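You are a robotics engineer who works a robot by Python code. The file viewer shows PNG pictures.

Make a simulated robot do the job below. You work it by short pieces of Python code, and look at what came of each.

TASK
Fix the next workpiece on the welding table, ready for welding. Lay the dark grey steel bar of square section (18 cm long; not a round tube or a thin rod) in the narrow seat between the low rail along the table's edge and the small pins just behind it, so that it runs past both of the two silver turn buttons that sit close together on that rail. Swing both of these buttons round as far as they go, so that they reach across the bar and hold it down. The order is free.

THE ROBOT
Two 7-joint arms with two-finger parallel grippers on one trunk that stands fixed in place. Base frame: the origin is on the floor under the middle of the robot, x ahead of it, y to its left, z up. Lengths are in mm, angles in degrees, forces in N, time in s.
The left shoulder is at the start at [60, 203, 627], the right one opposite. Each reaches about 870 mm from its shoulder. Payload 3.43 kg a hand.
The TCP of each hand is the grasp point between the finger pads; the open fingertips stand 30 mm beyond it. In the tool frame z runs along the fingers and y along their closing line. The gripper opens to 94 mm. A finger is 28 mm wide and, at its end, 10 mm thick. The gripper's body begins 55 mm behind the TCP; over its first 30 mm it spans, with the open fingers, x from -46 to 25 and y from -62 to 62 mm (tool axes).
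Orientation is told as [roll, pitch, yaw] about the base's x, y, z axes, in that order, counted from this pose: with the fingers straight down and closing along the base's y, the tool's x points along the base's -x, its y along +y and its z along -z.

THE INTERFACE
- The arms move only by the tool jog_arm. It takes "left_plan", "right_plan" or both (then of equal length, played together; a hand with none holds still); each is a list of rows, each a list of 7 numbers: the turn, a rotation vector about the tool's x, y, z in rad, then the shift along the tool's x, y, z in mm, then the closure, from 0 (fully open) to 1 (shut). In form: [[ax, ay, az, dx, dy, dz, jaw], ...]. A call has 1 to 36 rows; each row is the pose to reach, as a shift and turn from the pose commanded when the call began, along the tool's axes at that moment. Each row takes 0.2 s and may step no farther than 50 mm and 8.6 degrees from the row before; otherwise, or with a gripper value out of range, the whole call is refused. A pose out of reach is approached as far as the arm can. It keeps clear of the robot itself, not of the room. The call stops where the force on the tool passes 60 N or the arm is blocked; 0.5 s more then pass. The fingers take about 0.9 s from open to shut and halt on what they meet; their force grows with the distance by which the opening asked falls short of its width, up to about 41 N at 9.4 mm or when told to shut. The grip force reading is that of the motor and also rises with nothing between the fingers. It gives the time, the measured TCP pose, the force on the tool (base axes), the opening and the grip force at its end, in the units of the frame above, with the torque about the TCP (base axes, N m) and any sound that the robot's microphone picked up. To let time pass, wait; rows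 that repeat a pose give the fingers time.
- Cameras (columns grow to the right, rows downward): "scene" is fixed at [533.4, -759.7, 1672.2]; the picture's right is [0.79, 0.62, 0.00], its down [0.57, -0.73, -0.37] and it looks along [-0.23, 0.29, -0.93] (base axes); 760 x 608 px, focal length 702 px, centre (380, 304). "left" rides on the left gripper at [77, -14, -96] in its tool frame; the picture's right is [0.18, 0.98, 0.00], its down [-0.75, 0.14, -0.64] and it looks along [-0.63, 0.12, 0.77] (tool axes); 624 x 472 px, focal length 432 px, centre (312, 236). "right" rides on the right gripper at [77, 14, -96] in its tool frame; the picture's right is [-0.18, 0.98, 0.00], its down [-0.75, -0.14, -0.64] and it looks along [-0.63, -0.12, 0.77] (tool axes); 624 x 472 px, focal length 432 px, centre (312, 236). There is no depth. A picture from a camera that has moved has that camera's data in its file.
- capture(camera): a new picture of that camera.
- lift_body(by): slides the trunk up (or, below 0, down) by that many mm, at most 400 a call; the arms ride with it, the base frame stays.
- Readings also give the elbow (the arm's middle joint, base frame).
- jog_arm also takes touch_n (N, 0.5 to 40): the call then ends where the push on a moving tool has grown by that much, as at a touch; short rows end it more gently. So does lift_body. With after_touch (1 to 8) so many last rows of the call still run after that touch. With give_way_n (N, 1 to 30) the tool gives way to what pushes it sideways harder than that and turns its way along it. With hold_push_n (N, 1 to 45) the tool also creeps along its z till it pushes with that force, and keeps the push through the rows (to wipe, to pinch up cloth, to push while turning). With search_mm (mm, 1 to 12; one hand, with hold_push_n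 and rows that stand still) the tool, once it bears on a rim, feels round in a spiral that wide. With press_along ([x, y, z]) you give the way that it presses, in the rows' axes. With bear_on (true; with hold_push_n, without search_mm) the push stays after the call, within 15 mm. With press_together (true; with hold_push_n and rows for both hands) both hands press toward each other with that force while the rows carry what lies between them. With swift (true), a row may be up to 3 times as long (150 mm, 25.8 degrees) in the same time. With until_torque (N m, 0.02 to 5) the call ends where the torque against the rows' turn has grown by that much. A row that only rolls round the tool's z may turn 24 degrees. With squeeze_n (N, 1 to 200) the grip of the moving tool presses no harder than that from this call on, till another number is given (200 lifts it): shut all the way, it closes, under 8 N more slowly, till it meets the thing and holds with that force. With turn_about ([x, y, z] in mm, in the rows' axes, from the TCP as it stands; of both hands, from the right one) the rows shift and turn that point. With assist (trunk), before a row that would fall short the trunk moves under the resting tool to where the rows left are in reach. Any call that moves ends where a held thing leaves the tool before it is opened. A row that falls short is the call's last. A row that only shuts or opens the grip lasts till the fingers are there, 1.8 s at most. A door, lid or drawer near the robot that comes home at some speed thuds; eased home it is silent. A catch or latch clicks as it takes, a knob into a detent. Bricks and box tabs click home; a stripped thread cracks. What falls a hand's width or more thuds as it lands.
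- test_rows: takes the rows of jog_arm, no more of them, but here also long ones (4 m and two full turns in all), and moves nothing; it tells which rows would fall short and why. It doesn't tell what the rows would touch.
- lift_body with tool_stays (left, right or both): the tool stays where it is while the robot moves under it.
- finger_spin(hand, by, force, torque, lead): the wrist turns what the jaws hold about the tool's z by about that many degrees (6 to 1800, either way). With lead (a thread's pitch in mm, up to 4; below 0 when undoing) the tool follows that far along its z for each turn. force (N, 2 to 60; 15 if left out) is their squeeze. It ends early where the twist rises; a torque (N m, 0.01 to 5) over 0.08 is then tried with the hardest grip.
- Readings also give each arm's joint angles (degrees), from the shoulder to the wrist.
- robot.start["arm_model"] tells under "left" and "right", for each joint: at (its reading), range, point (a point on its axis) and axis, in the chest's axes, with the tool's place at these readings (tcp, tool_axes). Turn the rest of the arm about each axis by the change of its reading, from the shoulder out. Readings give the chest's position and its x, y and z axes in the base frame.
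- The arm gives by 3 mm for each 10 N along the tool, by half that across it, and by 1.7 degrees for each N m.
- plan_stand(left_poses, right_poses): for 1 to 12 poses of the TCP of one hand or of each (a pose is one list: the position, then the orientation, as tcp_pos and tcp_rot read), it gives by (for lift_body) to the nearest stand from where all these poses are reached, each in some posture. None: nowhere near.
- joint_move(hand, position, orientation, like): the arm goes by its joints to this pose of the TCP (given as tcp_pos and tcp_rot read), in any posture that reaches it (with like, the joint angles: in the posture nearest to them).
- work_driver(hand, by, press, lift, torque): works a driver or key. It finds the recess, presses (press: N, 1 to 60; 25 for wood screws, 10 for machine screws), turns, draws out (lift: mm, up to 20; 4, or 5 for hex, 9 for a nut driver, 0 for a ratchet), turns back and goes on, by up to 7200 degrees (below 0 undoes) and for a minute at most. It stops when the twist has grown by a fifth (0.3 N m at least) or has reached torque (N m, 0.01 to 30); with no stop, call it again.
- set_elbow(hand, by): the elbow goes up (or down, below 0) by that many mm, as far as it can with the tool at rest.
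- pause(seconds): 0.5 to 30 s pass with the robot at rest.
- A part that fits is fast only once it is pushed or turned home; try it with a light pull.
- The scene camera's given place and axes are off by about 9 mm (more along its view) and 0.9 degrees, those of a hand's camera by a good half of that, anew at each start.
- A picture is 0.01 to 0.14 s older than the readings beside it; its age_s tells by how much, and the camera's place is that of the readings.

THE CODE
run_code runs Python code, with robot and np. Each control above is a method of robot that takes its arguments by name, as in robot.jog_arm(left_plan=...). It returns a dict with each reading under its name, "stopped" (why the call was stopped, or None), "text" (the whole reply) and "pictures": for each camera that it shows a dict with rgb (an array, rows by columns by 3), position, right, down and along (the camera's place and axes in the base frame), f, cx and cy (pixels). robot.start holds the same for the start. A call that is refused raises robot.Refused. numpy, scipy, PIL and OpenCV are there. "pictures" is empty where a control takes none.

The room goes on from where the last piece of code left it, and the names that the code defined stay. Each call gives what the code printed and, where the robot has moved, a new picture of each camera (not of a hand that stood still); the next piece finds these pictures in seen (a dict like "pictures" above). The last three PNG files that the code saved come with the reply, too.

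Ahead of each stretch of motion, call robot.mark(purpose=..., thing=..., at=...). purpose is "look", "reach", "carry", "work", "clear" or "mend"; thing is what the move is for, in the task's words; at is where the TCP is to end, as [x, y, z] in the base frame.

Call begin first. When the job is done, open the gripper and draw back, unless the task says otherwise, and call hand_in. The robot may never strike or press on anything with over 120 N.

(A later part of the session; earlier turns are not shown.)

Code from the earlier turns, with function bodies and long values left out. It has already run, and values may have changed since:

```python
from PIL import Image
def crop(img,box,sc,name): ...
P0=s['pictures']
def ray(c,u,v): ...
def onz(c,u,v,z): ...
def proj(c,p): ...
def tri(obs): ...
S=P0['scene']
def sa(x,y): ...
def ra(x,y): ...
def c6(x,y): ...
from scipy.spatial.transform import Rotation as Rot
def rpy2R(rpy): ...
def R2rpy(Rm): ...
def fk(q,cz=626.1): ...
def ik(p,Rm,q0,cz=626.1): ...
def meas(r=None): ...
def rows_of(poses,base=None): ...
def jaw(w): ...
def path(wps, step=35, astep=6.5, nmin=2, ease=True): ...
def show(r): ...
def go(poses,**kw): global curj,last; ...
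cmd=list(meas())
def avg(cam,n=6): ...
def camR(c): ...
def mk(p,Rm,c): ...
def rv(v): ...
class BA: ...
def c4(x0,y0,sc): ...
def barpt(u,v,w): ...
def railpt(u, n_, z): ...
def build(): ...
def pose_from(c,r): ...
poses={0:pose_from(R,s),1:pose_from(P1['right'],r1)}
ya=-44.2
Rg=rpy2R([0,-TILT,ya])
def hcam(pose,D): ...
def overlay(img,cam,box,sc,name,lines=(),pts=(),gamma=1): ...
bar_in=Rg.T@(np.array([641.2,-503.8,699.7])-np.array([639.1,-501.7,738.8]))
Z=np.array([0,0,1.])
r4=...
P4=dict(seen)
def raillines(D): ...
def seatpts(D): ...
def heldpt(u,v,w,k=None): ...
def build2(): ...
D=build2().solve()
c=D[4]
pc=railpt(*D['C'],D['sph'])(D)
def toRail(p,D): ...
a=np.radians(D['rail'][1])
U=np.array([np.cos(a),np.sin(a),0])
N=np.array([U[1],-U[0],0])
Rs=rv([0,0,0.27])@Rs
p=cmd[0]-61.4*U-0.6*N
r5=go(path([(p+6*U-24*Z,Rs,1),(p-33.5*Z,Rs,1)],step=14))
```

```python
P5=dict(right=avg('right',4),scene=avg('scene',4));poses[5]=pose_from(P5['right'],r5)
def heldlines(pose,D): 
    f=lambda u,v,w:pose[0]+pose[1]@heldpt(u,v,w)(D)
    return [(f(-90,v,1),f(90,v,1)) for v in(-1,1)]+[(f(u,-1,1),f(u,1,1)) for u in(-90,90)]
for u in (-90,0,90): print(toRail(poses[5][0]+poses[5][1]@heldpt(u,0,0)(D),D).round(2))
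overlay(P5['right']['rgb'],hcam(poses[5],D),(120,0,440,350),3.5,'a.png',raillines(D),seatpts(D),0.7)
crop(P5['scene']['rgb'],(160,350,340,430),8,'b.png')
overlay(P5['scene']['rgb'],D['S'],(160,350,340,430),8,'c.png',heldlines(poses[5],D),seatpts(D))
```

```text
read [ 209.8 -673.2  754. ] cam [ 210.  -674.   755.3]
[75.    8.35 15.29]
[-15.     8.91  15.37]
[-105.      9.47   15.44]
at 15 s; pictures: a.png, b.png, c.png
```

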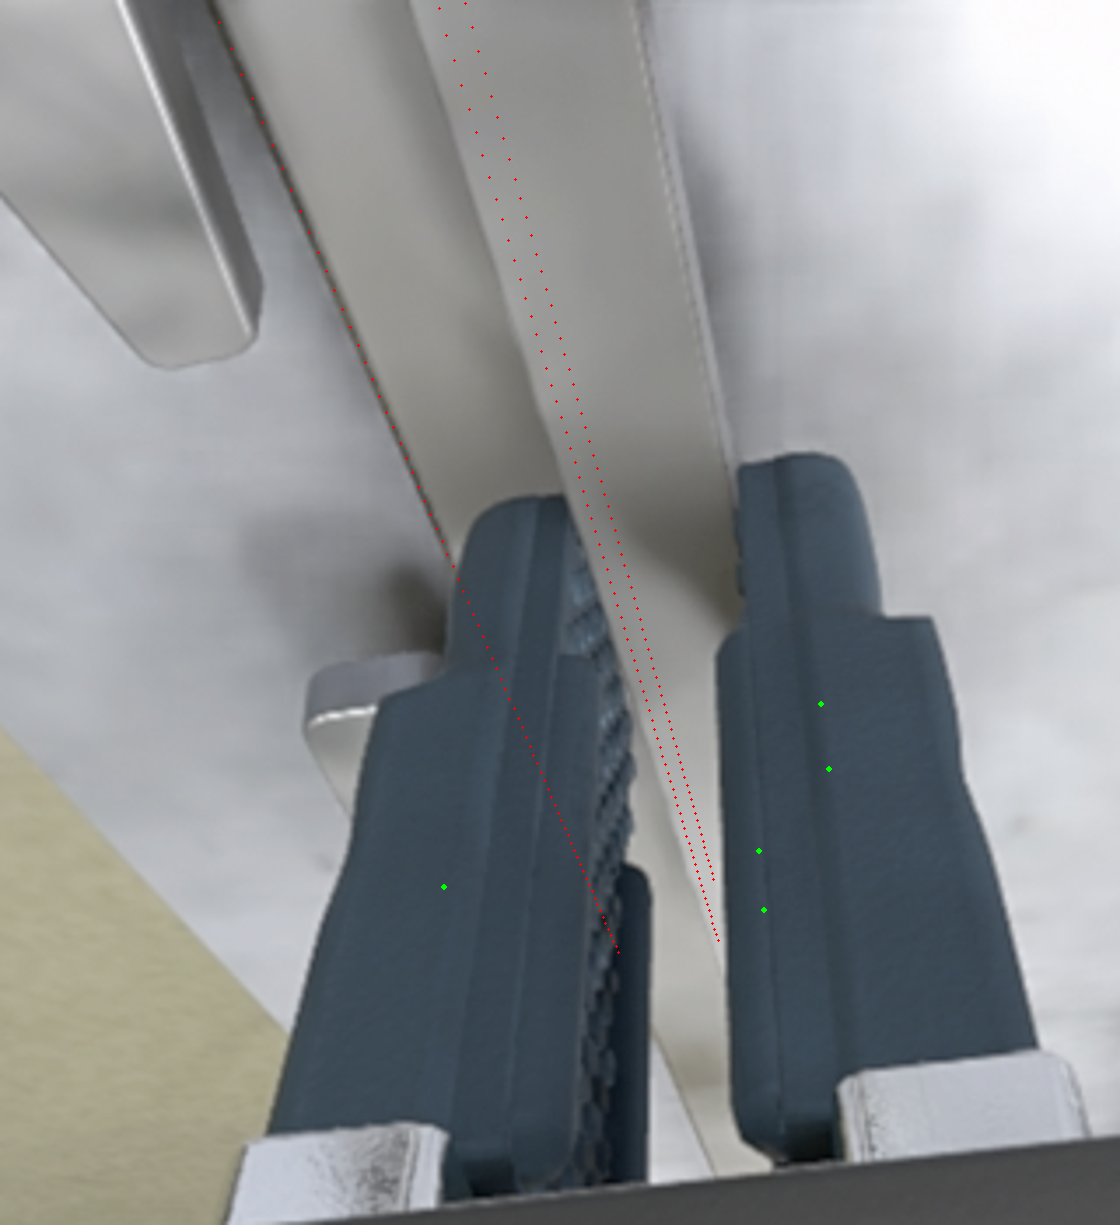

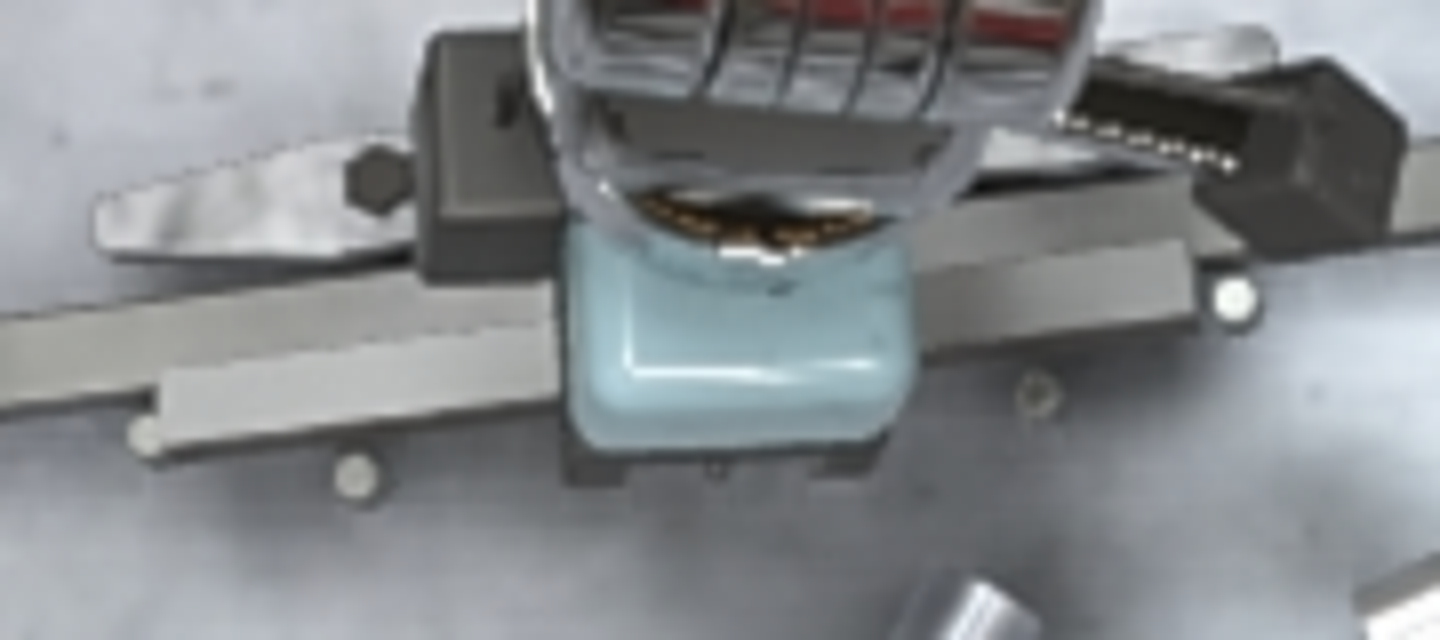

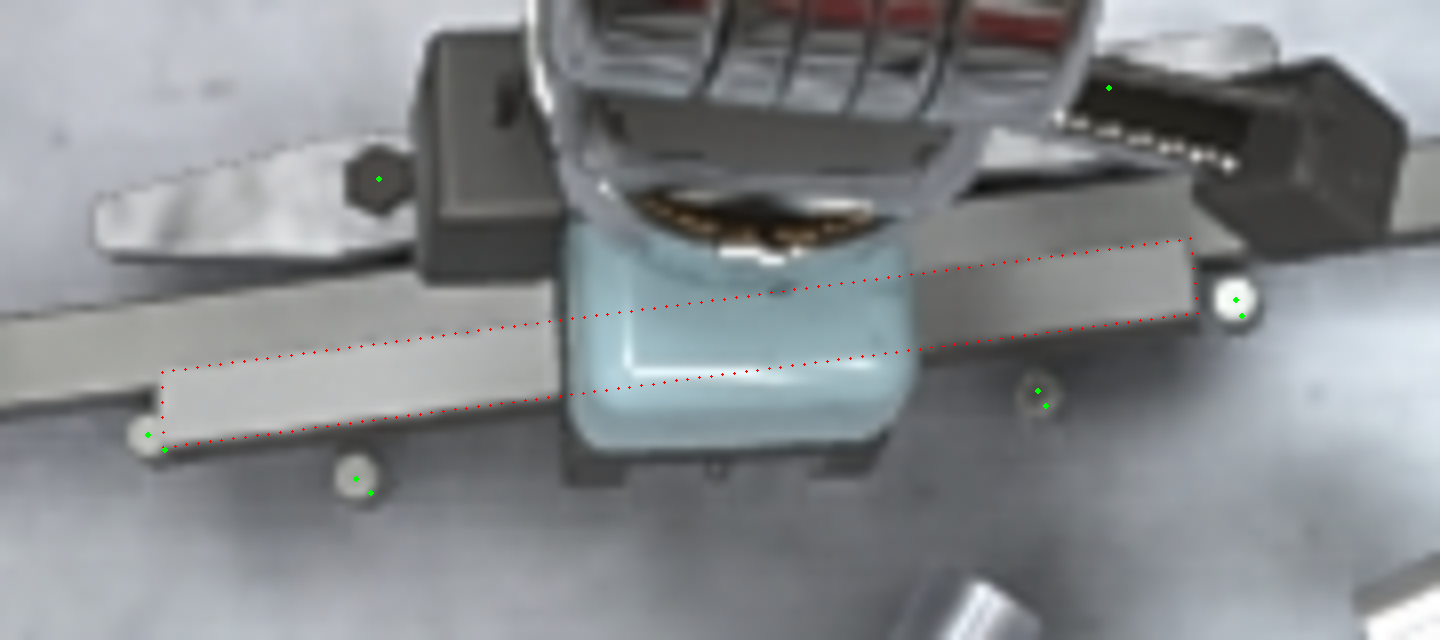

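```python
p=cmd[0].copy()
ps=[(p-0.4*U*min(1,i/2)-0.1*N*min(1,i/2)-dz*Z,Rs,1) for i,dz in enumerate([2,4,5.5,7,8.5,9.5,10.5,11.5,12.5,13.5,14.5],1)]
r6=go(ps,touch_n=4);print(r6['text'][:200])
P6=dict(right=avg('right',3),scene=avg('scene',4));poses[6]=pose_from(P6['right'],r6)
for u in (-90,0,90): print(toRail(poses[6][0]+poses[6][1]@heldpt(u,0,0)(D),D).round(2))
crop(P6['scene']['rgb'],(160,350,340,430),8,'b.png')
```

```text
{'stopped': "stopped in row 10 (right hand): the force on the tool changed by as much as was asked; the commanded pose now lies on the row's line, as far along as the tool got", 'time_s': 17.1, 'right_tcp_pos': [210.4, -674.1, 745.2], 'right_tcp_rot': [-0.2, -18.0, -134.7], 'right_contact_force': [0.0, 0.4, -4.3], 'right_wrist_torque': [0.0, 0.01, 0.0], 'right_grip_width': 13.5, 'right_gripper_force': 40.7, 'right_joint angles': [43.9, 2.4, -14.6, 85.5, -28.7, 72.1, 82.8], 'right_elbow': [87.6, -359.7, 991.5], 'chest position': [1.0, -0.4, 681.4]}
time_s: 17.1
left_tcp_pos: [307.8, -56.6, 939.8]
left_tcp_rot: [0.1, 0.1, 0.0]
left_contact_force: [0.3, 0.3, -0.2]
left_wrist_torque: [0.05, 0.01, 0.01]
left_grip_width: 94.0
left_gripper_force: 0.1

read [ 210.4 -674.1  745.2] cam [ 210.5 -674.3  745.6]
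[74.94  9.22  5.99]
[-15.06   9.71   6.09]
[-105.06   10.2     6.2 ]
at 17 s; pictures: scene, right, b.png
```

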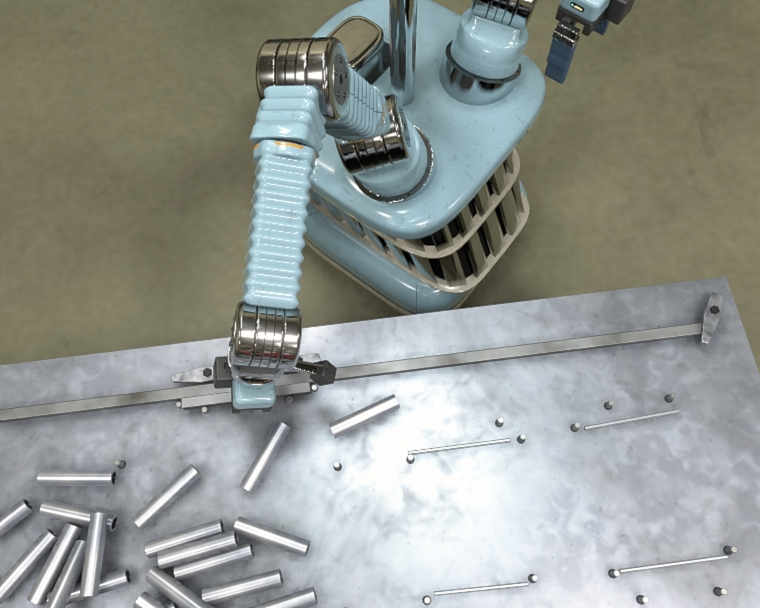

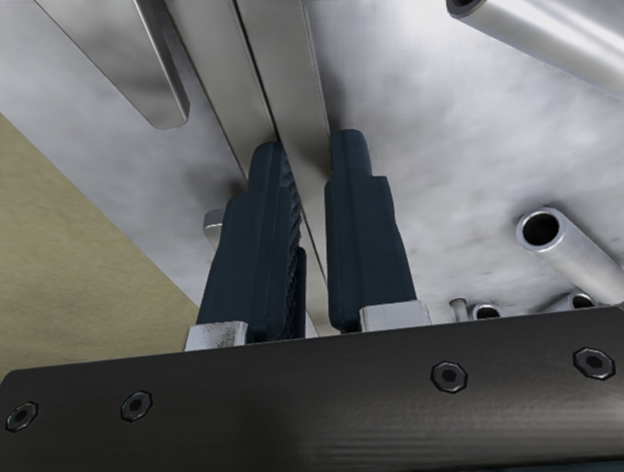

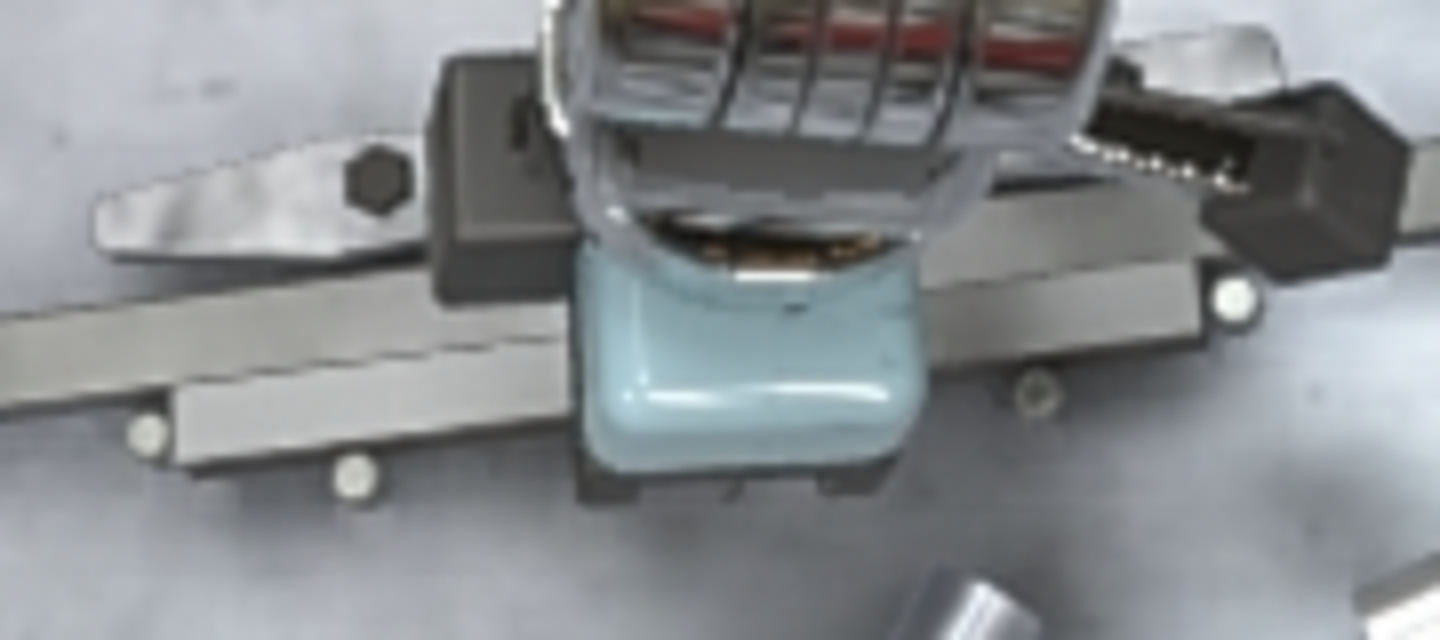

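```python
p=cmd[0].copy();Rc=cmd[1]
robot.mark(purpose='clear',thing='dark grey square steel bar',at=(p+18*Z).round(1).tolist())
r=go([(p,Rc,jaw(w)) for w in (9,13,16,20,20)]);print([l for l in r['text'].split('\n') if not l.startswith(('left','right','chest','trunk'))])
Rb0=rpy2R([0,0,D['rail'][1]-180])
pb1=railpt(*D['b1'],45)(D);pb2=railpt(*D['b2'],45)(D);print(pb1,pb2)
if r['right_grip_width']>17:
    robot.mark(purpose='reach',thing='first silver turn button',at=pb1.round(1).tolist())
    r7=go(path([(p+20*Z,Rc,jaw(21)),(pb1+6*U+30*Z,Rb0,jaw(40))],step=16,astep=5));print(cmd[0])
    P7=dict(right=avg('right',3),scene=avg('scene',4));poses[7]=pose_from(P7['right'],r7)
    crop(P7['scene']['rgb'],(160,350,340,430),8,'b.png')
    overlay(P7['right']['rgb'],hcam(poses[7],D),(180,0,500,300),4,'a.png',raillines(D),seatpts(D),0.8)
```

```text
{'stopped': None, 'time_s': 18.5, 'right_tcp_pos': [210.4, -673.9, 745.3], 'right_tcp_rot': [-0.1, -18.0, -134.8], 'right_contact_force': [-0.6, 0.2, 1.4], 'right_mean force': [-0.43, 0.3, -0.65], 'right_wrist_torque': [0.0, 0.03, 0.0], 'right_grip_width': 19.8, 'right_gripper_force': 0.8, 'right_joint angles': [43.9, 2.4, -14.7, 85.6, -28.8, 71.9, 82.9], 'right_elbow': [87.6, -359.7, 991.5], 'chest position': [0.9, -0.2, 681.5]}
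['time_s: 18.5']
[ 144.52020229 -686.2193296   744.69858647] [ 236.3066469  -594.59210102  744.69858647]
{'stopped': None, 'time_s': 20.1, 'right_tcp_pos': [148.3, -681.6, 773.4], 'right_tcp_rot': [0.2, 0.1, -135.1], 'right_contact_force': [0.3, 0.7, 0.7], 'right_wrist_torque': [0.01, 0.01, 0.03], 'right_grip_width': 39.6, 'right_gripper_force': 0.0, 'right_joint angles': [54.4, 3.2, -23.3, 74.6, -2.7, 82.6, 57.5], 'right_elbow': [79.9, -365.1, 983.7], 'chest position': [0.8, -0.4, 681.5]}
[ 148.76691656 -681.98076642  774.69858647]
read [ 148.3 -681.6  773.4] cam [ 147.9 -682.8  775.8]
at 20 s; pictures: scene, right, b.png, a.png
```

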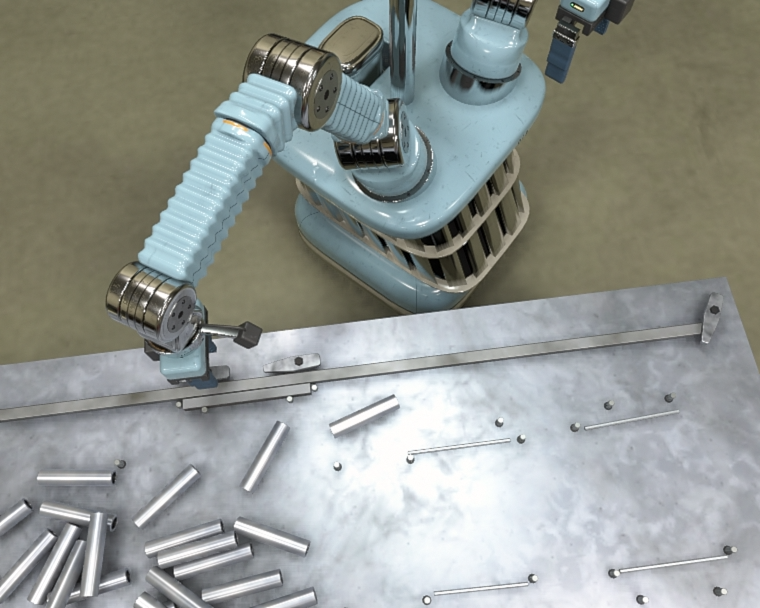

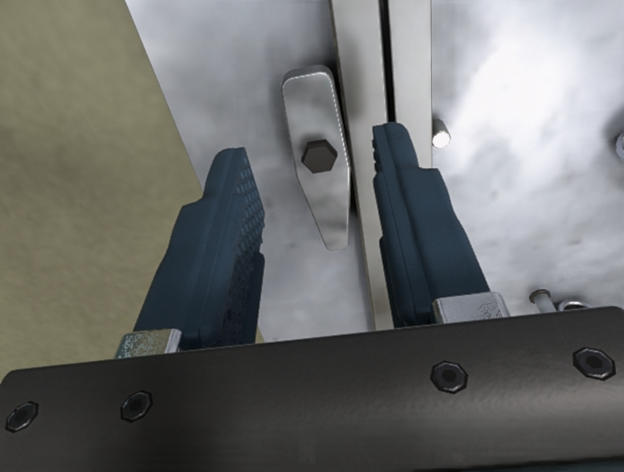

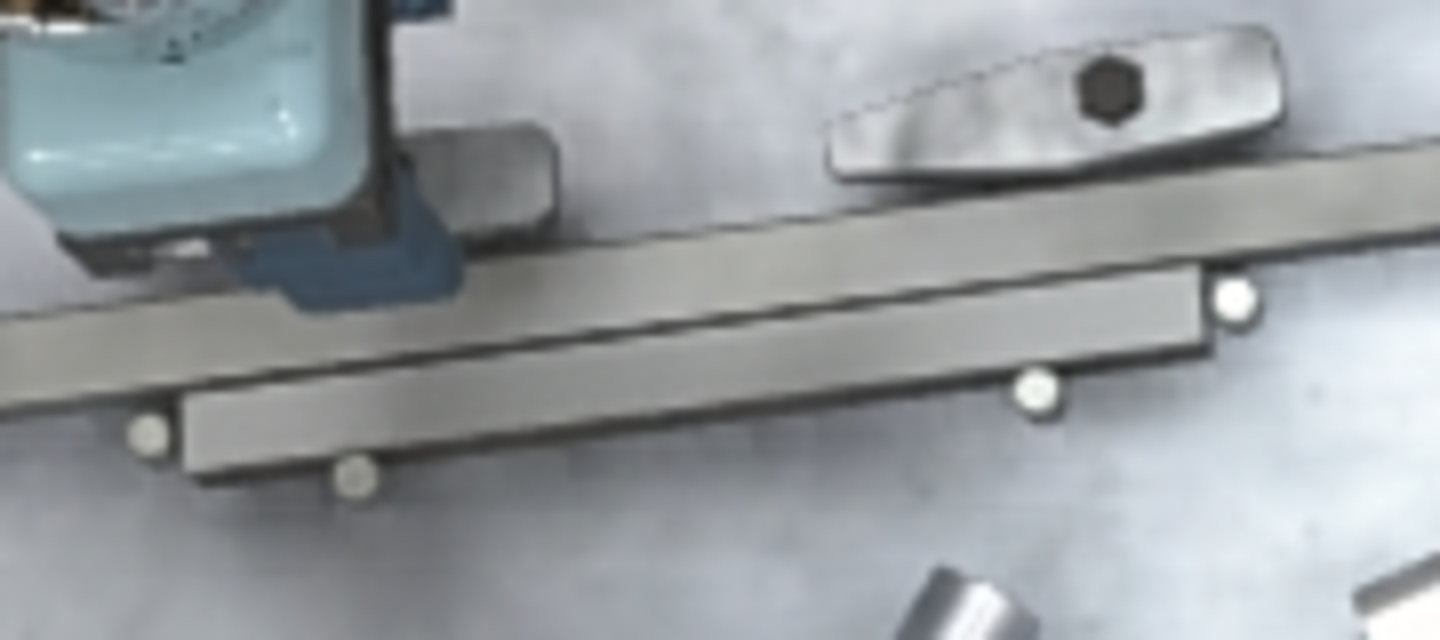

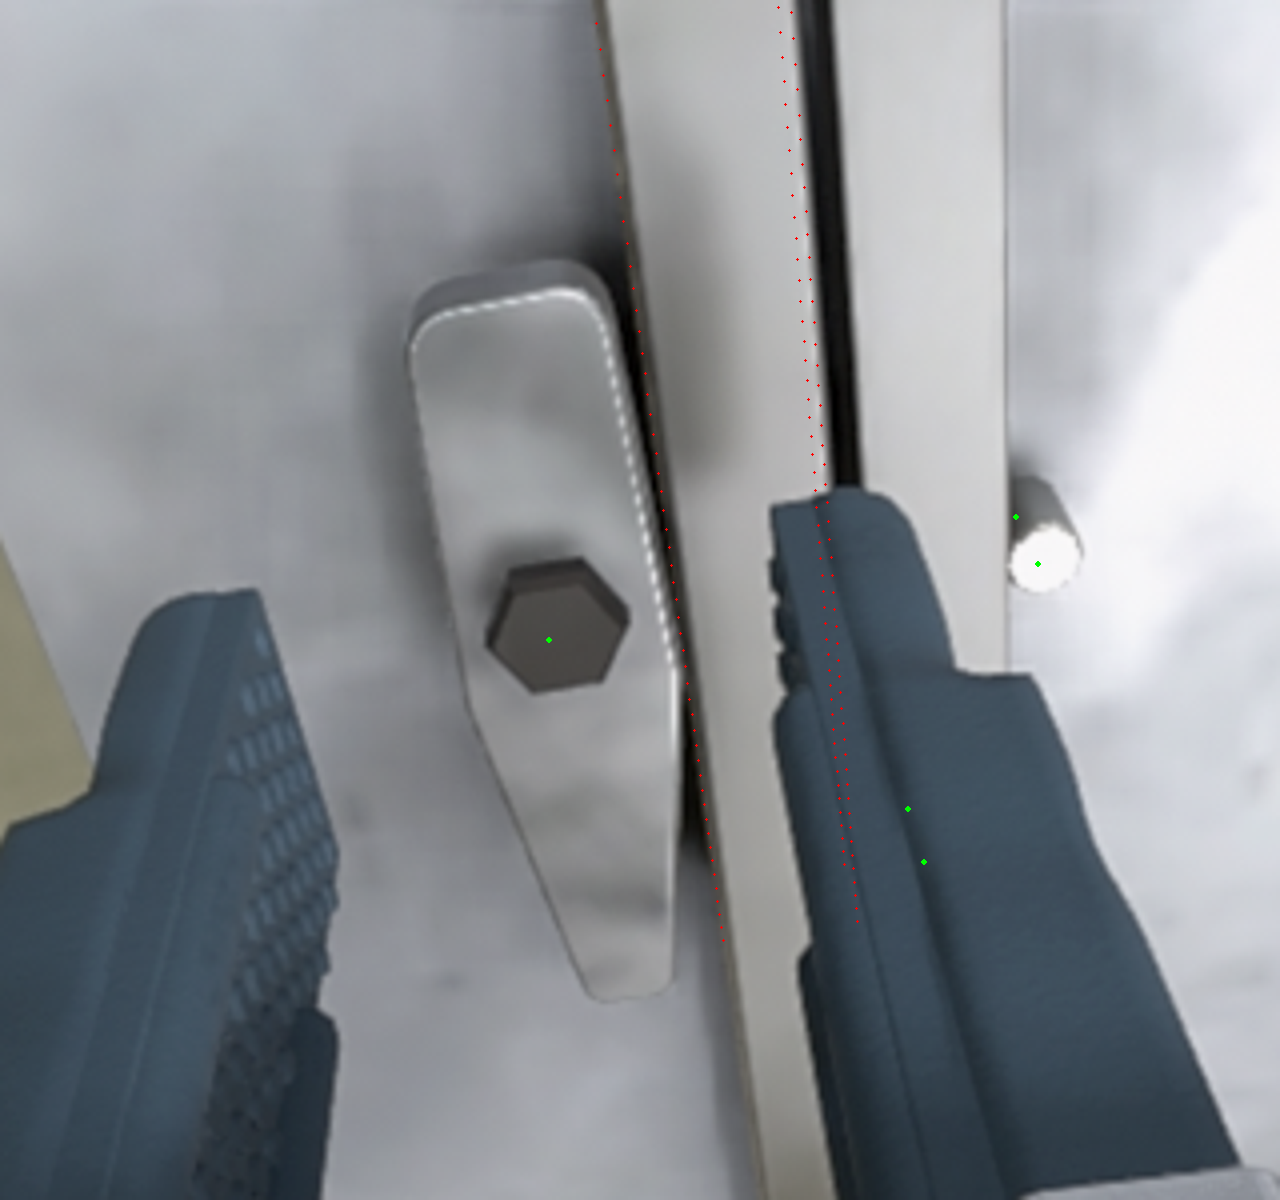

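```python
A7=c4(180,0,4);s6=c4(150,330,6);A5=c4(110,0,5);S8=c4(160,350,8)
def build3():
    b=build2()
    rp=lambda n,h:railpt(lambda d:d[n][0],lambda d:d[n][1],h)
    b.pt('Bt',7,A7(1046,558),rp('B',lambda d:d['sph']));b.pt('b1',7,A7(557,633),rp('b1',lambda d:d['bh']))
    for uv in (A7(606,0),A7(771,1200)): b.rl('ro',7,uv,lambda d:-d['rw'],lambda d:d['rh'])
    for uv in (A7(796,0),A7(831,485)): b.rl('ri',7,uv,0,lambda d:d['rh'])
    b.var('sb',[-16,9,0,14,0])
    def sb(u,v): return railpt(lambda d:d['sb'][0]+u,lambda d:d['sb'][1]+d['sb'][2]*u/90+v*d['bw']/2,lambda d:d['sb'][3]+d['sb'][4]*u/90)
    for uv,u,v in [(S8(183,396),-90,-1),(S8(186,473),-90,1),(S8(1200,264),90,-1),(S8(1204,341),90,1)]: b.pt('sb','S',uv,sb(u,v))
    for uv,v in [(A7(833,0),-1),(A7(861,485),-1),(A7(1005,0),1),(A7(1008,660),1)]: b.ln('sb',7,uv,sb(-90,v),sb(90,v))
    return b
D=build3().solve(False)
for k in ('zt','rail','rh','b1','b2','bh','sb','B','C','pp7'): print(k,np.round(D[k],2))
print(D['T7'][0],cmd[0])
for n,a_,b_ in [('tip',A7(635,998),s6(130,292)),('tail',A7(505,299),s6(475,249))]:
    p,e_=tri([(D[7],*a_),(D['S'],*b_)]);print(n,toRail(p,D).round(1),e_)
zb=D['zt']+22.5
for uv in [A7(409,360),A7(467,710),A7(612,350),A7(679,670),A7(635,998),A7(505,299)]: print(toRail(onz(D[7],*uv,zb),D).round(1))
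for h in (13,14.5,16): print(h,toRail(onz(D[7],*A7(500,269),D['zt']+h),D).round(1))
print('b2')
for uv in [A5(103,0),A5(340,440),A5(406,0),A5(612,385),A5(670,785)]: print(toRail(onz(D[4],*uv,zb),D).round(1))
for uv in [s6(680,234),s6(1020,176),(705,343),(716.5,293.5),(714.7,309.8)]: print(toRail(onz(D['S'],*uv,zb),D).round(1))
```

```text
cost 34.42618986487619 big: [('q50@1', array([1.8, 0.2])), ('fin-1193.9@H', array([-0.3, -3. ])), ('sf@S', array([ 0.4, -2.5])), ('ri@S', np.float64(0.7))]
zt 699.67
rail [-18.3   45.05]
rh 11.47
b1 [-66.58 -28.11]
b2 [ 62.87 -28.08]
bh 26.87
sb [-15.28   9.49  -0.23  13.77   0.54]
B [-76.04  20.97]
C [44.32 20.63]
pp7 [-0.34  0.18  0.1 ]
[ 147.76829957 -682.01554427  774.716206  ] [ 148.76691656 -681.98076642  774.69858647]
tip [-118.8  -27.6   20.8] [array([ 0.3, -0.2]), array([-0.1, -0.1])]
tail [-37.2 -27.6  20.4] [array([-0. ,  0.1]), array([0., 0.])]
[-40.1 -36.6  22.5]
[-76.1 -38.8  22.5]
[-42.4 -19.1  22.5]
[-75.3 -17.3  22.5]
[-117.5  -27.6   22.5]
[-36.4 -27.4  22.5]
13 [-37.  -28.1  13. ]
14.5 [-36.5 -28.   14.5]
16 [-36.  -27.9  16. ]
b2
[ 87.1 -37.3  22.5]
[ 53.7 -37.4  22.5]
[ 83.4 -19.5  22.5]
[ 54.1 -16.4  22.5]
[ 12.7 -25.2  22.5]
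[ 11.7 -24.3  22.5]
[ 92.8 -28.2  22.5]
[638.2  18.5  22.5]
[677.5 -53.6  22.5]
[667.1 -29.   22.5]
at 20 s; pictures: none, as the robot has not moved
```

```python
off=np.array([0.8,0,0])
pb1=railpt(*D['b1'],44.2)(D)+off;pb2=railpt(*D['b2'],44.2)(D)+off
Y0=D['rail'][1]-180;Rb0=rpy2R([0,0,Y0])
ps=path([(pb1+12*Z,Rb0,jaw(35)),(pb1,Rb0,jaw(34))],step=9)
r=go(ps)
if r['stopped'] is None and abs(r['right_contact_force'][2])<4:
    r8=go([(pb1,Rb0,1),(pb1,Rb0,1)],squeeze_n=35)
```

```text
{'stopped': None, 'time_s': 21.3, 'right_tcp_pos': [145.5, -687.0, 742.6], 'right_tcp_rot': [0.0, 0.2, -135.1], 'right_contact_force': [-0.3, -0.1, 0.2], 'right_wrist_torque': [0.02, -0.02, -0.02], 'right_grip_width': 34.6, 'right_gripper_force': 0.1, 'right_joint angles': [55.1, 4.5, -24.0, 78.3, -1.8, 77.9, 56.4], 'right_elbow': [81.0, -374.7, 985.2], 'chest position': [0.9, -0.4, 681.5]}
{'stopped': None, 'time_s': 22.4, 'right_tcp_pos': [145.7, -687.0, 742.8], 'right_tcp_rot': [0.3, 0.2, -135.1], 'right_contact_force': [-0.4, 0.3, 0.2], 'right_mean force': [0.05, -0.23, 0.29], 'right_wrist_torque': [-0.06, 0.01, -0.02], 'right_grip_width': 22.1, 'right_gripper_force': 32.0, 'right_joint angles': [55.1, 4.2, -24.0, 78.7, -1.8, 77.4, 56.4], 'right_elbow': [80.7, -371.1, 980.2], 'chest position': [0.8, -0.4, 681.5]}
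at 22 s; pictures: scene, right
```

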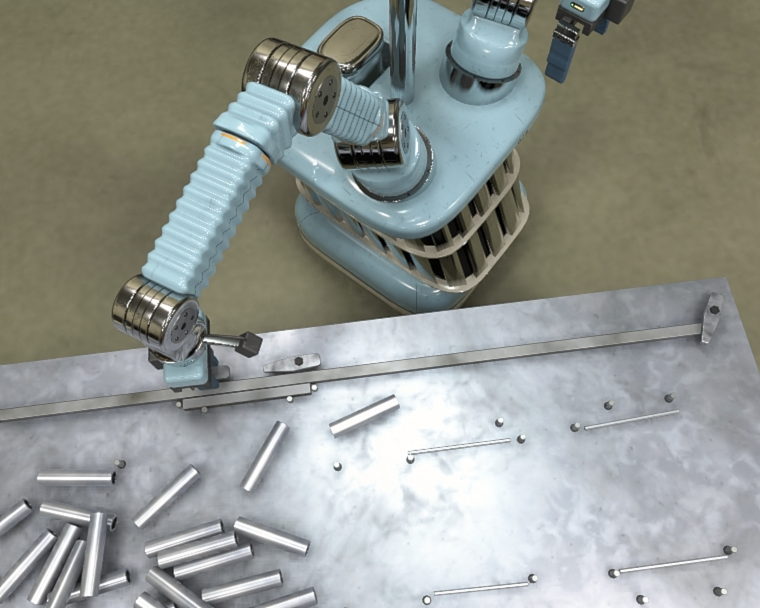

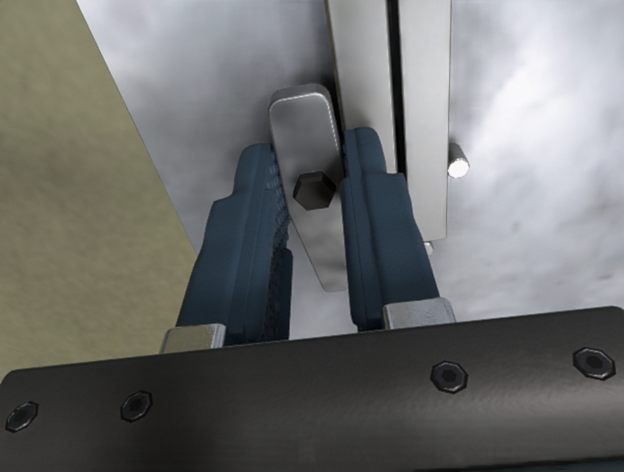

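```python
angs=[2,6,12,18,24,30,36,42,48,53,57]+list(np.arange(60,113,2.2))
ps=[(pb1,rpy2R([0,0,Y0+a_]),1) for a_ in angs];print(len(ps))
t=robot.test_rows(right_plan=rows_of(ps))['text'];print(t)
if 'every row' in t:
    robot.mark(purpose='work',thing='first silver turn button',at=pb1.round(1).tolist())
    r9=go(ps,until_torque=0.4);print([l for l in r9['text'].split('\n') if not l.startswith(('left','right','chest','trunk'))])
```

```text
36
every row is in reach
{'stopped': 'stopped in row 18 (right hand): the torque grew by the amount asked; the commanded pose is now the measured one', 'time_s': 26.4, 'right_tcp_pos': [146.0, -687.0, 742.7], 'right_tcp_rot': [0.0, -0.2, -67.1], 'right_contact_force': [-0.5, -1.7, 0.2], 'right_wrist_torque': [-0.07, 0.03, -0.09], 'right_grip_width': 21.8, 'right_gripper_force': 32.1, 'right_joint angles': [56.8, 4.2, -21.8, 78.6, -2.5, 77.5, -11.1], 'right_elbow': [80.7, -371.1, 980.2], 'chest position': [0.8, -0.4, 681.5]}
['time_s: 26.4', 'stopped in row 18 (right hand): the torque grew by the amount asked; the commanded pose is now the measured one']
at 26 s; pictures: scene, right
```

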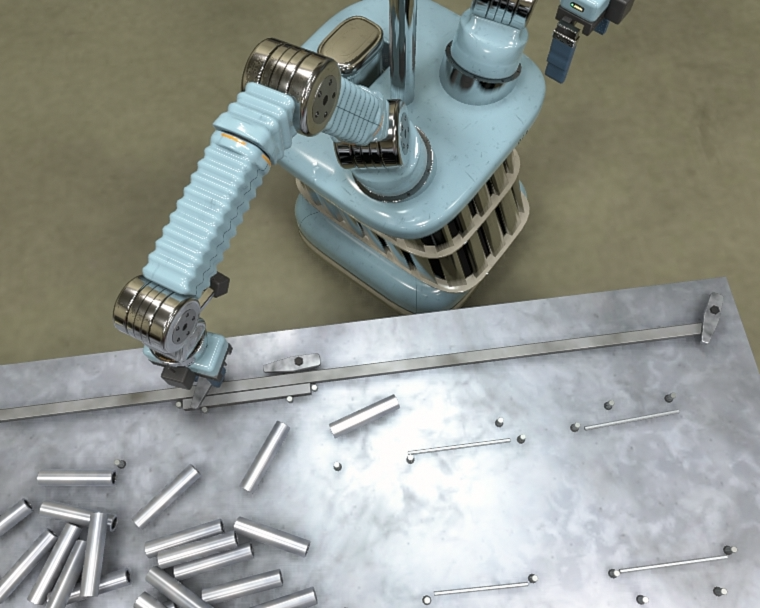

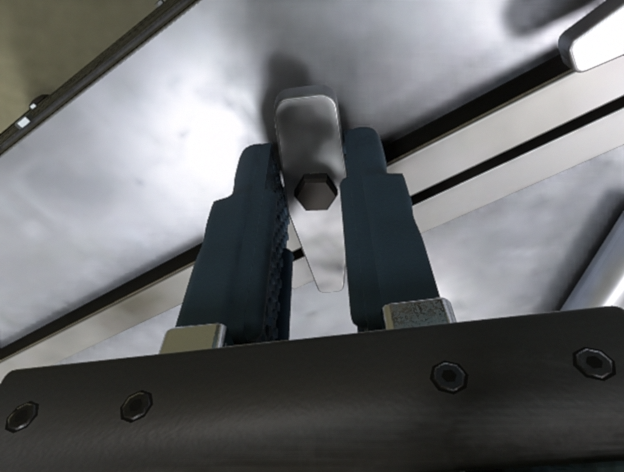

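```python
P9=dict(right=avg('right',3),scene=avg('scene',4));pose9=pose_from(P9['right'],r9)
crop(P9['scene']['rgb'],(170,370,240,425),10,'a.png')
p=cmd[0].copy();Rc=cmd[1].copy()
ps=[(p,rv([0,0,a_])@Rc,1) for a_ in np.arange(1,13)*1.0]
r10=go(ps,until_torque=0.6)
P10=dict(right=avg('right',3),scene=avg('scene',4));pose10=pose_from(P10['right'],r10)
crop(P10['scene']['rgb'],(170,370,240,425),10,'b.png')
```

```text
read [ 146.  -687.   742.7] cam [ 145.4 -687.9  745.1]
{'stopped': 'stopped in row 3 (right hand): the torque grew by the amount asked; the commanded pose is now the measured one', 'time_s': 27.3, 'right_tcp_pos': [144.9, -685.0, 744.8], 'right_tcp_rot': [-0.1, -0.2, -67.1], 'right_contact_force': [-1.6, -0.6, 0.6], 'right_wrist_torque': [-0.06, -0.06, -0.09], 'right_grip_width': 21.7, 'right_gripper_force': 32.5, 'right_joint angles': [56.7, 4.2, -21.9, 78.6, -2.5, 77.5, -11.1], 'right_elbow': [82.0, -371.3, 982.5], 'chest position': [0.8, -0.4, 681.5]}
read [ 144.9 -685.   744.8] cam [ 145.5 -688.   745.2]
at 27 s; pictures: scene, a.png, b.png
```

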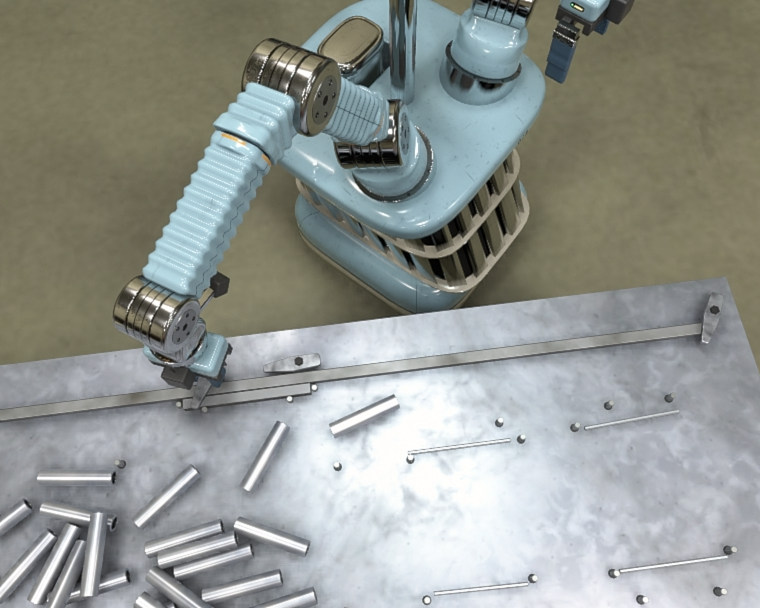

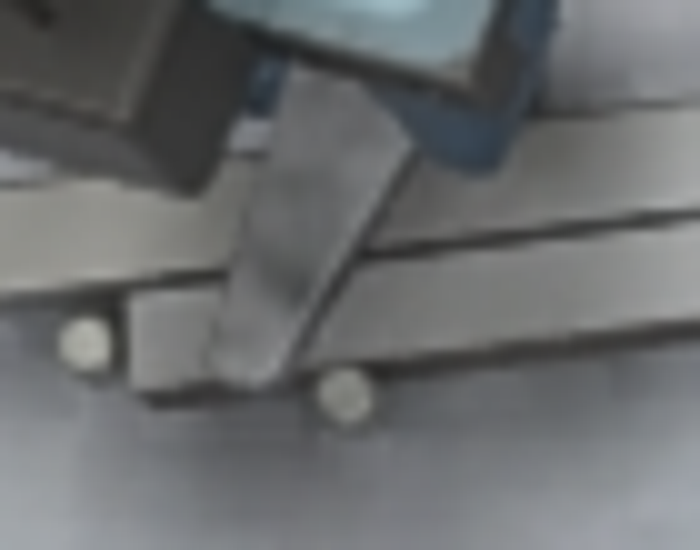

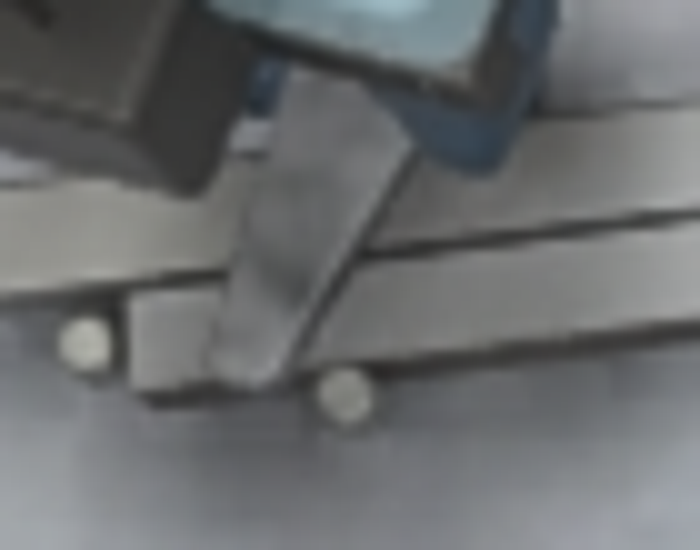

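```python
cmd[0]=np.array([145.5,-686.9,744.0]);p=cmd[0].copy();Rc=cmd[1].copy()
Rb2=rpy2R([0,0,Y0+2.4])
robot.mark(purpose='clear',thing='first silver turn button',at=(p+24*Z).round(1).tolist())
r=go([(p,Rc,jaw(33))])
robot.mark(purpose='reach',thing='second silver turn button',at=pb2.round(1).tolist())
ps=path([(p+24*Z,Rc,jaw(35)),(p+25*U+34*Z,rv([0,0,-14])@Rc,jaw(36)),(pb2-18*U+34*Z,rv([0,0,6])@Rb2,jaw(36)),(pb2+22*Z,Rb2,jaw(36)),(pb2,Rb2,jaw(34))],step=14,astep=7)
t=robot.test_rows(right_plan=rows_of(ps))['text'];print(t,len(ps))
if 'every row' in t and r['right_grip_width']>28:
    r11=go(ps)
```

```text
{'stopped': None, 'time_s': 27.9, 'right_tcp_pos': [145.1, -685.0, 745.0], 'right_tcp_rot': [-0.1, -0.1, -67.1], 'right_contact_force': [0.0, -0.8, -0.5], 'right_mean force': [-0.21, -0.13, -0.2], 'right_wrist_torque': [0.05, 0.0, 0.0], 'right_grip_width': 32.9, 'right_gripper_force': 0.2, 'right_joint angles': [56.7, 4.3, -21.9, 78.5, -2.5, 77.7, -11.1], 'right_elbow': [82.0, -371.3, 982.5], 'chest position': [0.9, -0.4, 681.5]}
every row is in reach 15
{'stopped': None, 'time_s': 31.3, 'right_tcp_pos': [237.0, -594.6, 743.0], 'right_tcp_rot': [0.0, 0.2, -132.5], 'right_contact_force': [-0.8, -0.4, 0.1], 'right_wrist_torque': [0.03, -0.01, -0.01], 'right_grip_width': 35.6, 'right_gripper_force': 0.0, 'right_joint angles': [45.6, -4.5, -10.8, 93.6, -12.0, 74.2, 77.6], 'right_elbow': [60.7, -334.5, 1001.4], 'chest position': [0.9, -0.2, 681.5]}
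at 31 s; pictures: scene, right
```

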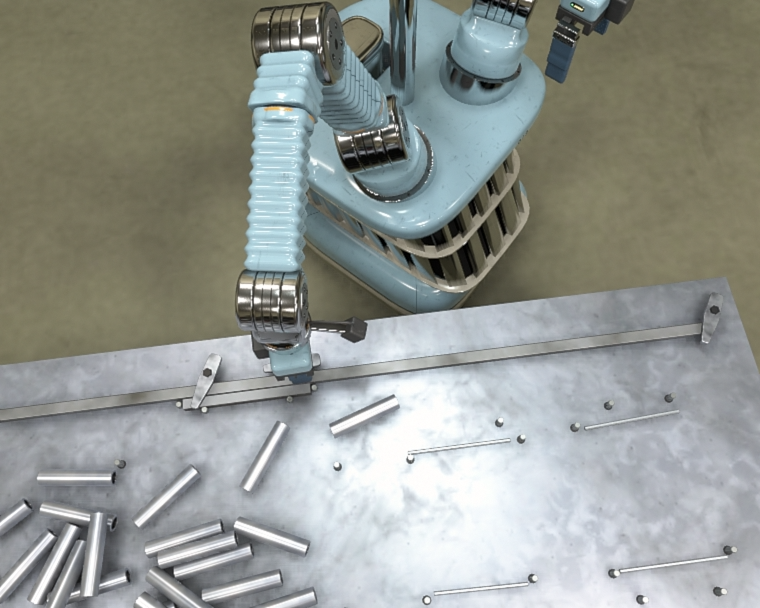

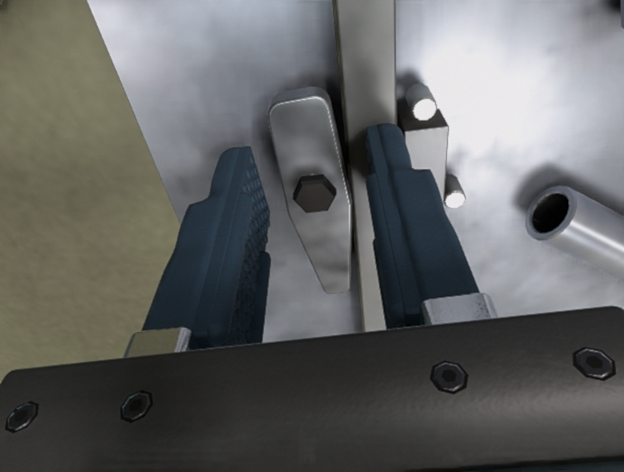

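```python
r=go([(pb2,Rb2,1)],squeeze_n=35)
if 19<r['right_grip_width']<25:
    angs=[4.5,9,15,22,29,36,43,49,54,58,61,63]+list(np.arange(64.5,100,1.5))
    ps=[(pb2,rpy2R([0,0,Y0+a_]),1) for a_ in angs]
    t=robot.test_rows(right_plan=rows_of(ps))['text'];print(t,len(ps))
    if 'every row' in t:
        robot.mark(purpose='work',thing='second silver turn button',at=pb2.round(1).tolist())
        r12=go(ps,until_torque=0.6)
        crop(avg('scene',4)['rgb'],(160,340,340,430),8,'b.png')
```

```text
{'stopped': None, 'time_s': 32.3, 'right_tcp_pos': [237.2, -594.7, 743.8], 'right_tcp_rot': [0.0, 0.2, -132.5], 'right_contact_force': [-0.1, -0.2, 0.2], 'right_mean force': [0.08, -0.44, -0.13], 'right_wrist_torque': [0.14, 0.12, 0.03], 'right_grip_width': 21.7, 'right_gripper_force': 32.4, 'right_joint angles': [45.6, -4.5, -10.8, 93.7, -12.1, 74.1, 77.6], 'right_elbow': [59.4, -331.0, 1004.6], 'chest position': [1.0, -0.3, 681.5]}
every row is in reach 36
{'stopped': 'stopped in row 19 (right hand): the torque grew by the amount asked; the commanded pose is now the measured one', 'time_s': 37.0, 'right_tcp_pos': [237.4, -593.4, 742.7], 'right_tcp_rot': [0.0, 0.2, -64.2], 'right_contact_force': [-0.5, 0.3, -0.8], 'right_wrist_torque': [-0.05, -0.04, 0.01], 'right_grip_width': 21.7, 'right_gripper_force': 32.7, 'right_joint angles': [41.7, -4.6, -14.4, 93.7, -12.6, 74.3, 9.7], 'right_elbow': [57.7, -329.8, 1001.4], 'chest position': [0.9, -0.2, 681.5]}
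at 37 s; pictures: scene, right, b.png
```

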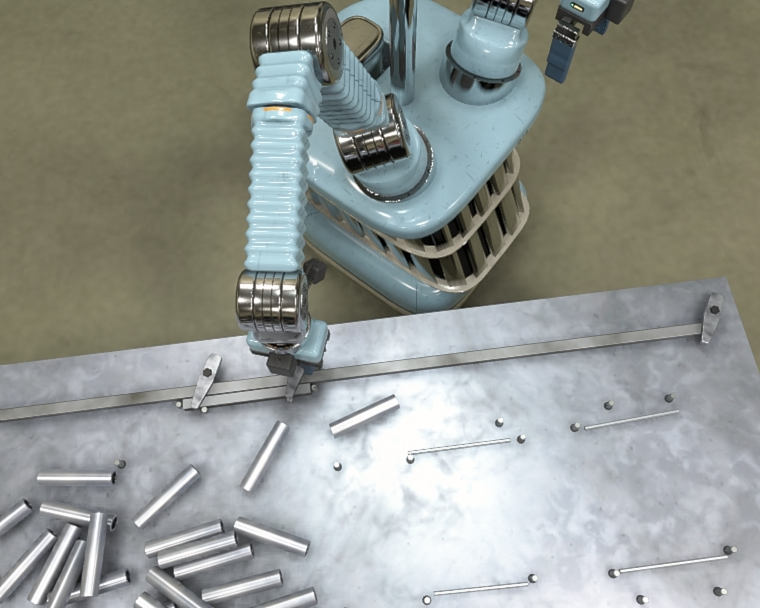

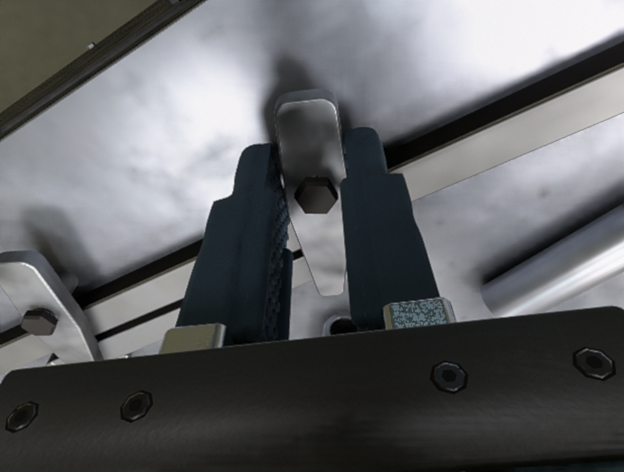

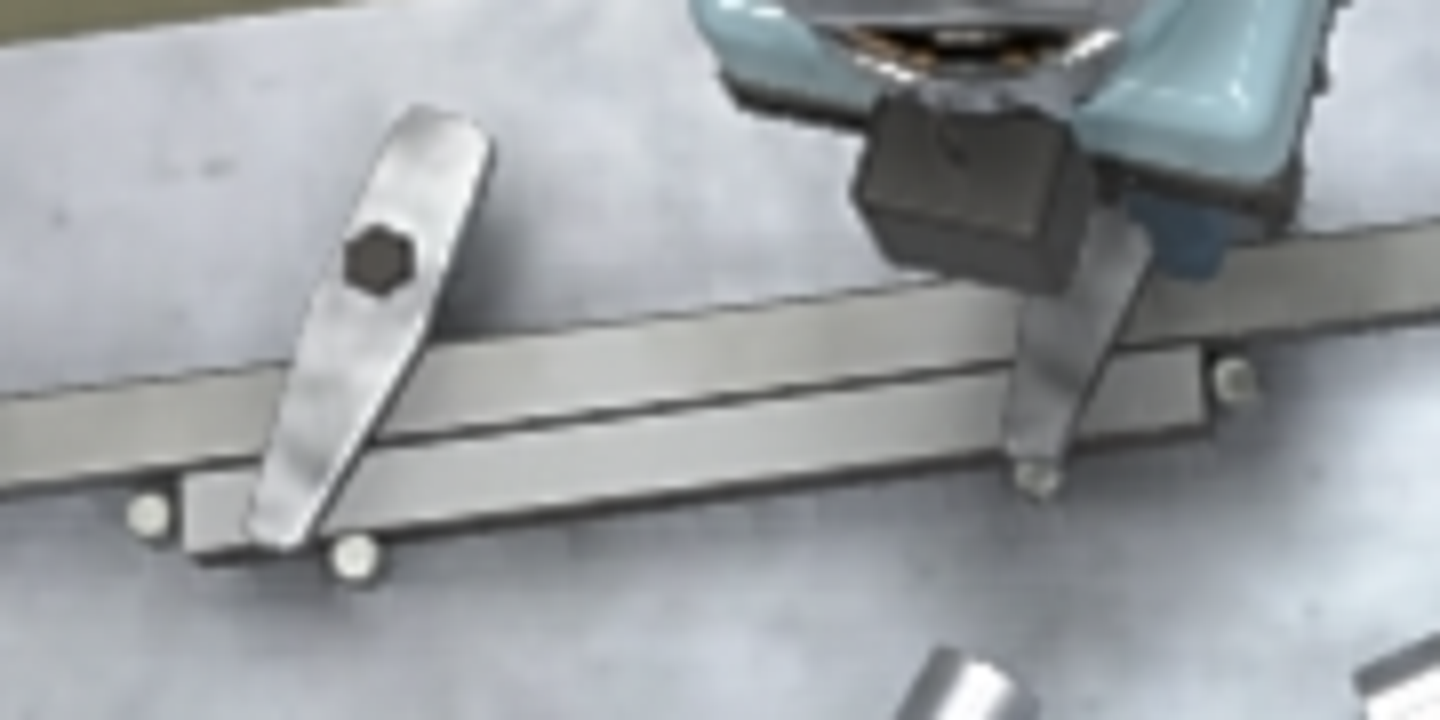

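```python
p=cmd[0].copy();Rc=cmd[1].copy();pe=p+130*Z-70*N+60*U
robot.mark(purpose='clear',thing='second silver turn button',at=pe.round(1).tolist())
r=go([(p,Rc,jaw(34))])
ps=path([(p+35*Z,Rc,jaw(44)),(pe,Rc,0)],step=24)
t=robot.test_rows(right_plan=rows_of(ps))['text'];print(t)
if 'every row' in t and r['right_grip_width']>28: r13=go(ps)
F=avg('scene',4)
crop(F['rgb'],(160,340,340,430),8,'b.png')
Image.fromarray(np.clip(np.abs(F['rgb'].astype(int)-P0['scene']['rgb'])*3,0,255).astype(np.uint8)).save('c.png')
```

```text
{'stopped': None, 'time_s': 37.5, 'right_tcp_pos': [237.7, -593.3, 742.9], 'right_tcp_rot': [0.0, 0.3, -64.2], 'right_contact_force': [0.8, 0.2, -0.7], 'right_mean force': [-0.46, 0.18, -0.06], 'right_wrist_torque': [0.01, 0.0, 0.02], 'right_grip_width': 33.8, 'right_gripper_force': 0.1, 'right_joint angles': [41.7, -4.5, -14.4, 93.6, -12.6, 74.4, 9.7], 'right_elbow': [59.8, -330.2, 1001.6], 'chest position': [0.9, -0.2, 681.5]}
every row is in reach
{'stopped': None, 'time_s': 39.7, 'right_tcp_pos': [230.3, -502.3, 871.3], 'right_tcp_rot': [-0.2, 0.0, -64.1], 'right_contact_force': [0.6, -0.1, 0.6], 'right_wrist_torque': [0.02, 0.01, 0.01], 'right_grip_width': 93.7, 'right_gripper_force': 0.0, 'right_joint angles': [36.1, -17.1, -2.5, 88.4, -16.6, 95.6, 22.1], 'right_elbow': [5.2, -280.7, 1013.9], 'chest position': [0.8, -0.0, 681.5]}
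at 40 s; pictures: scene, right, b.png, c.png
```

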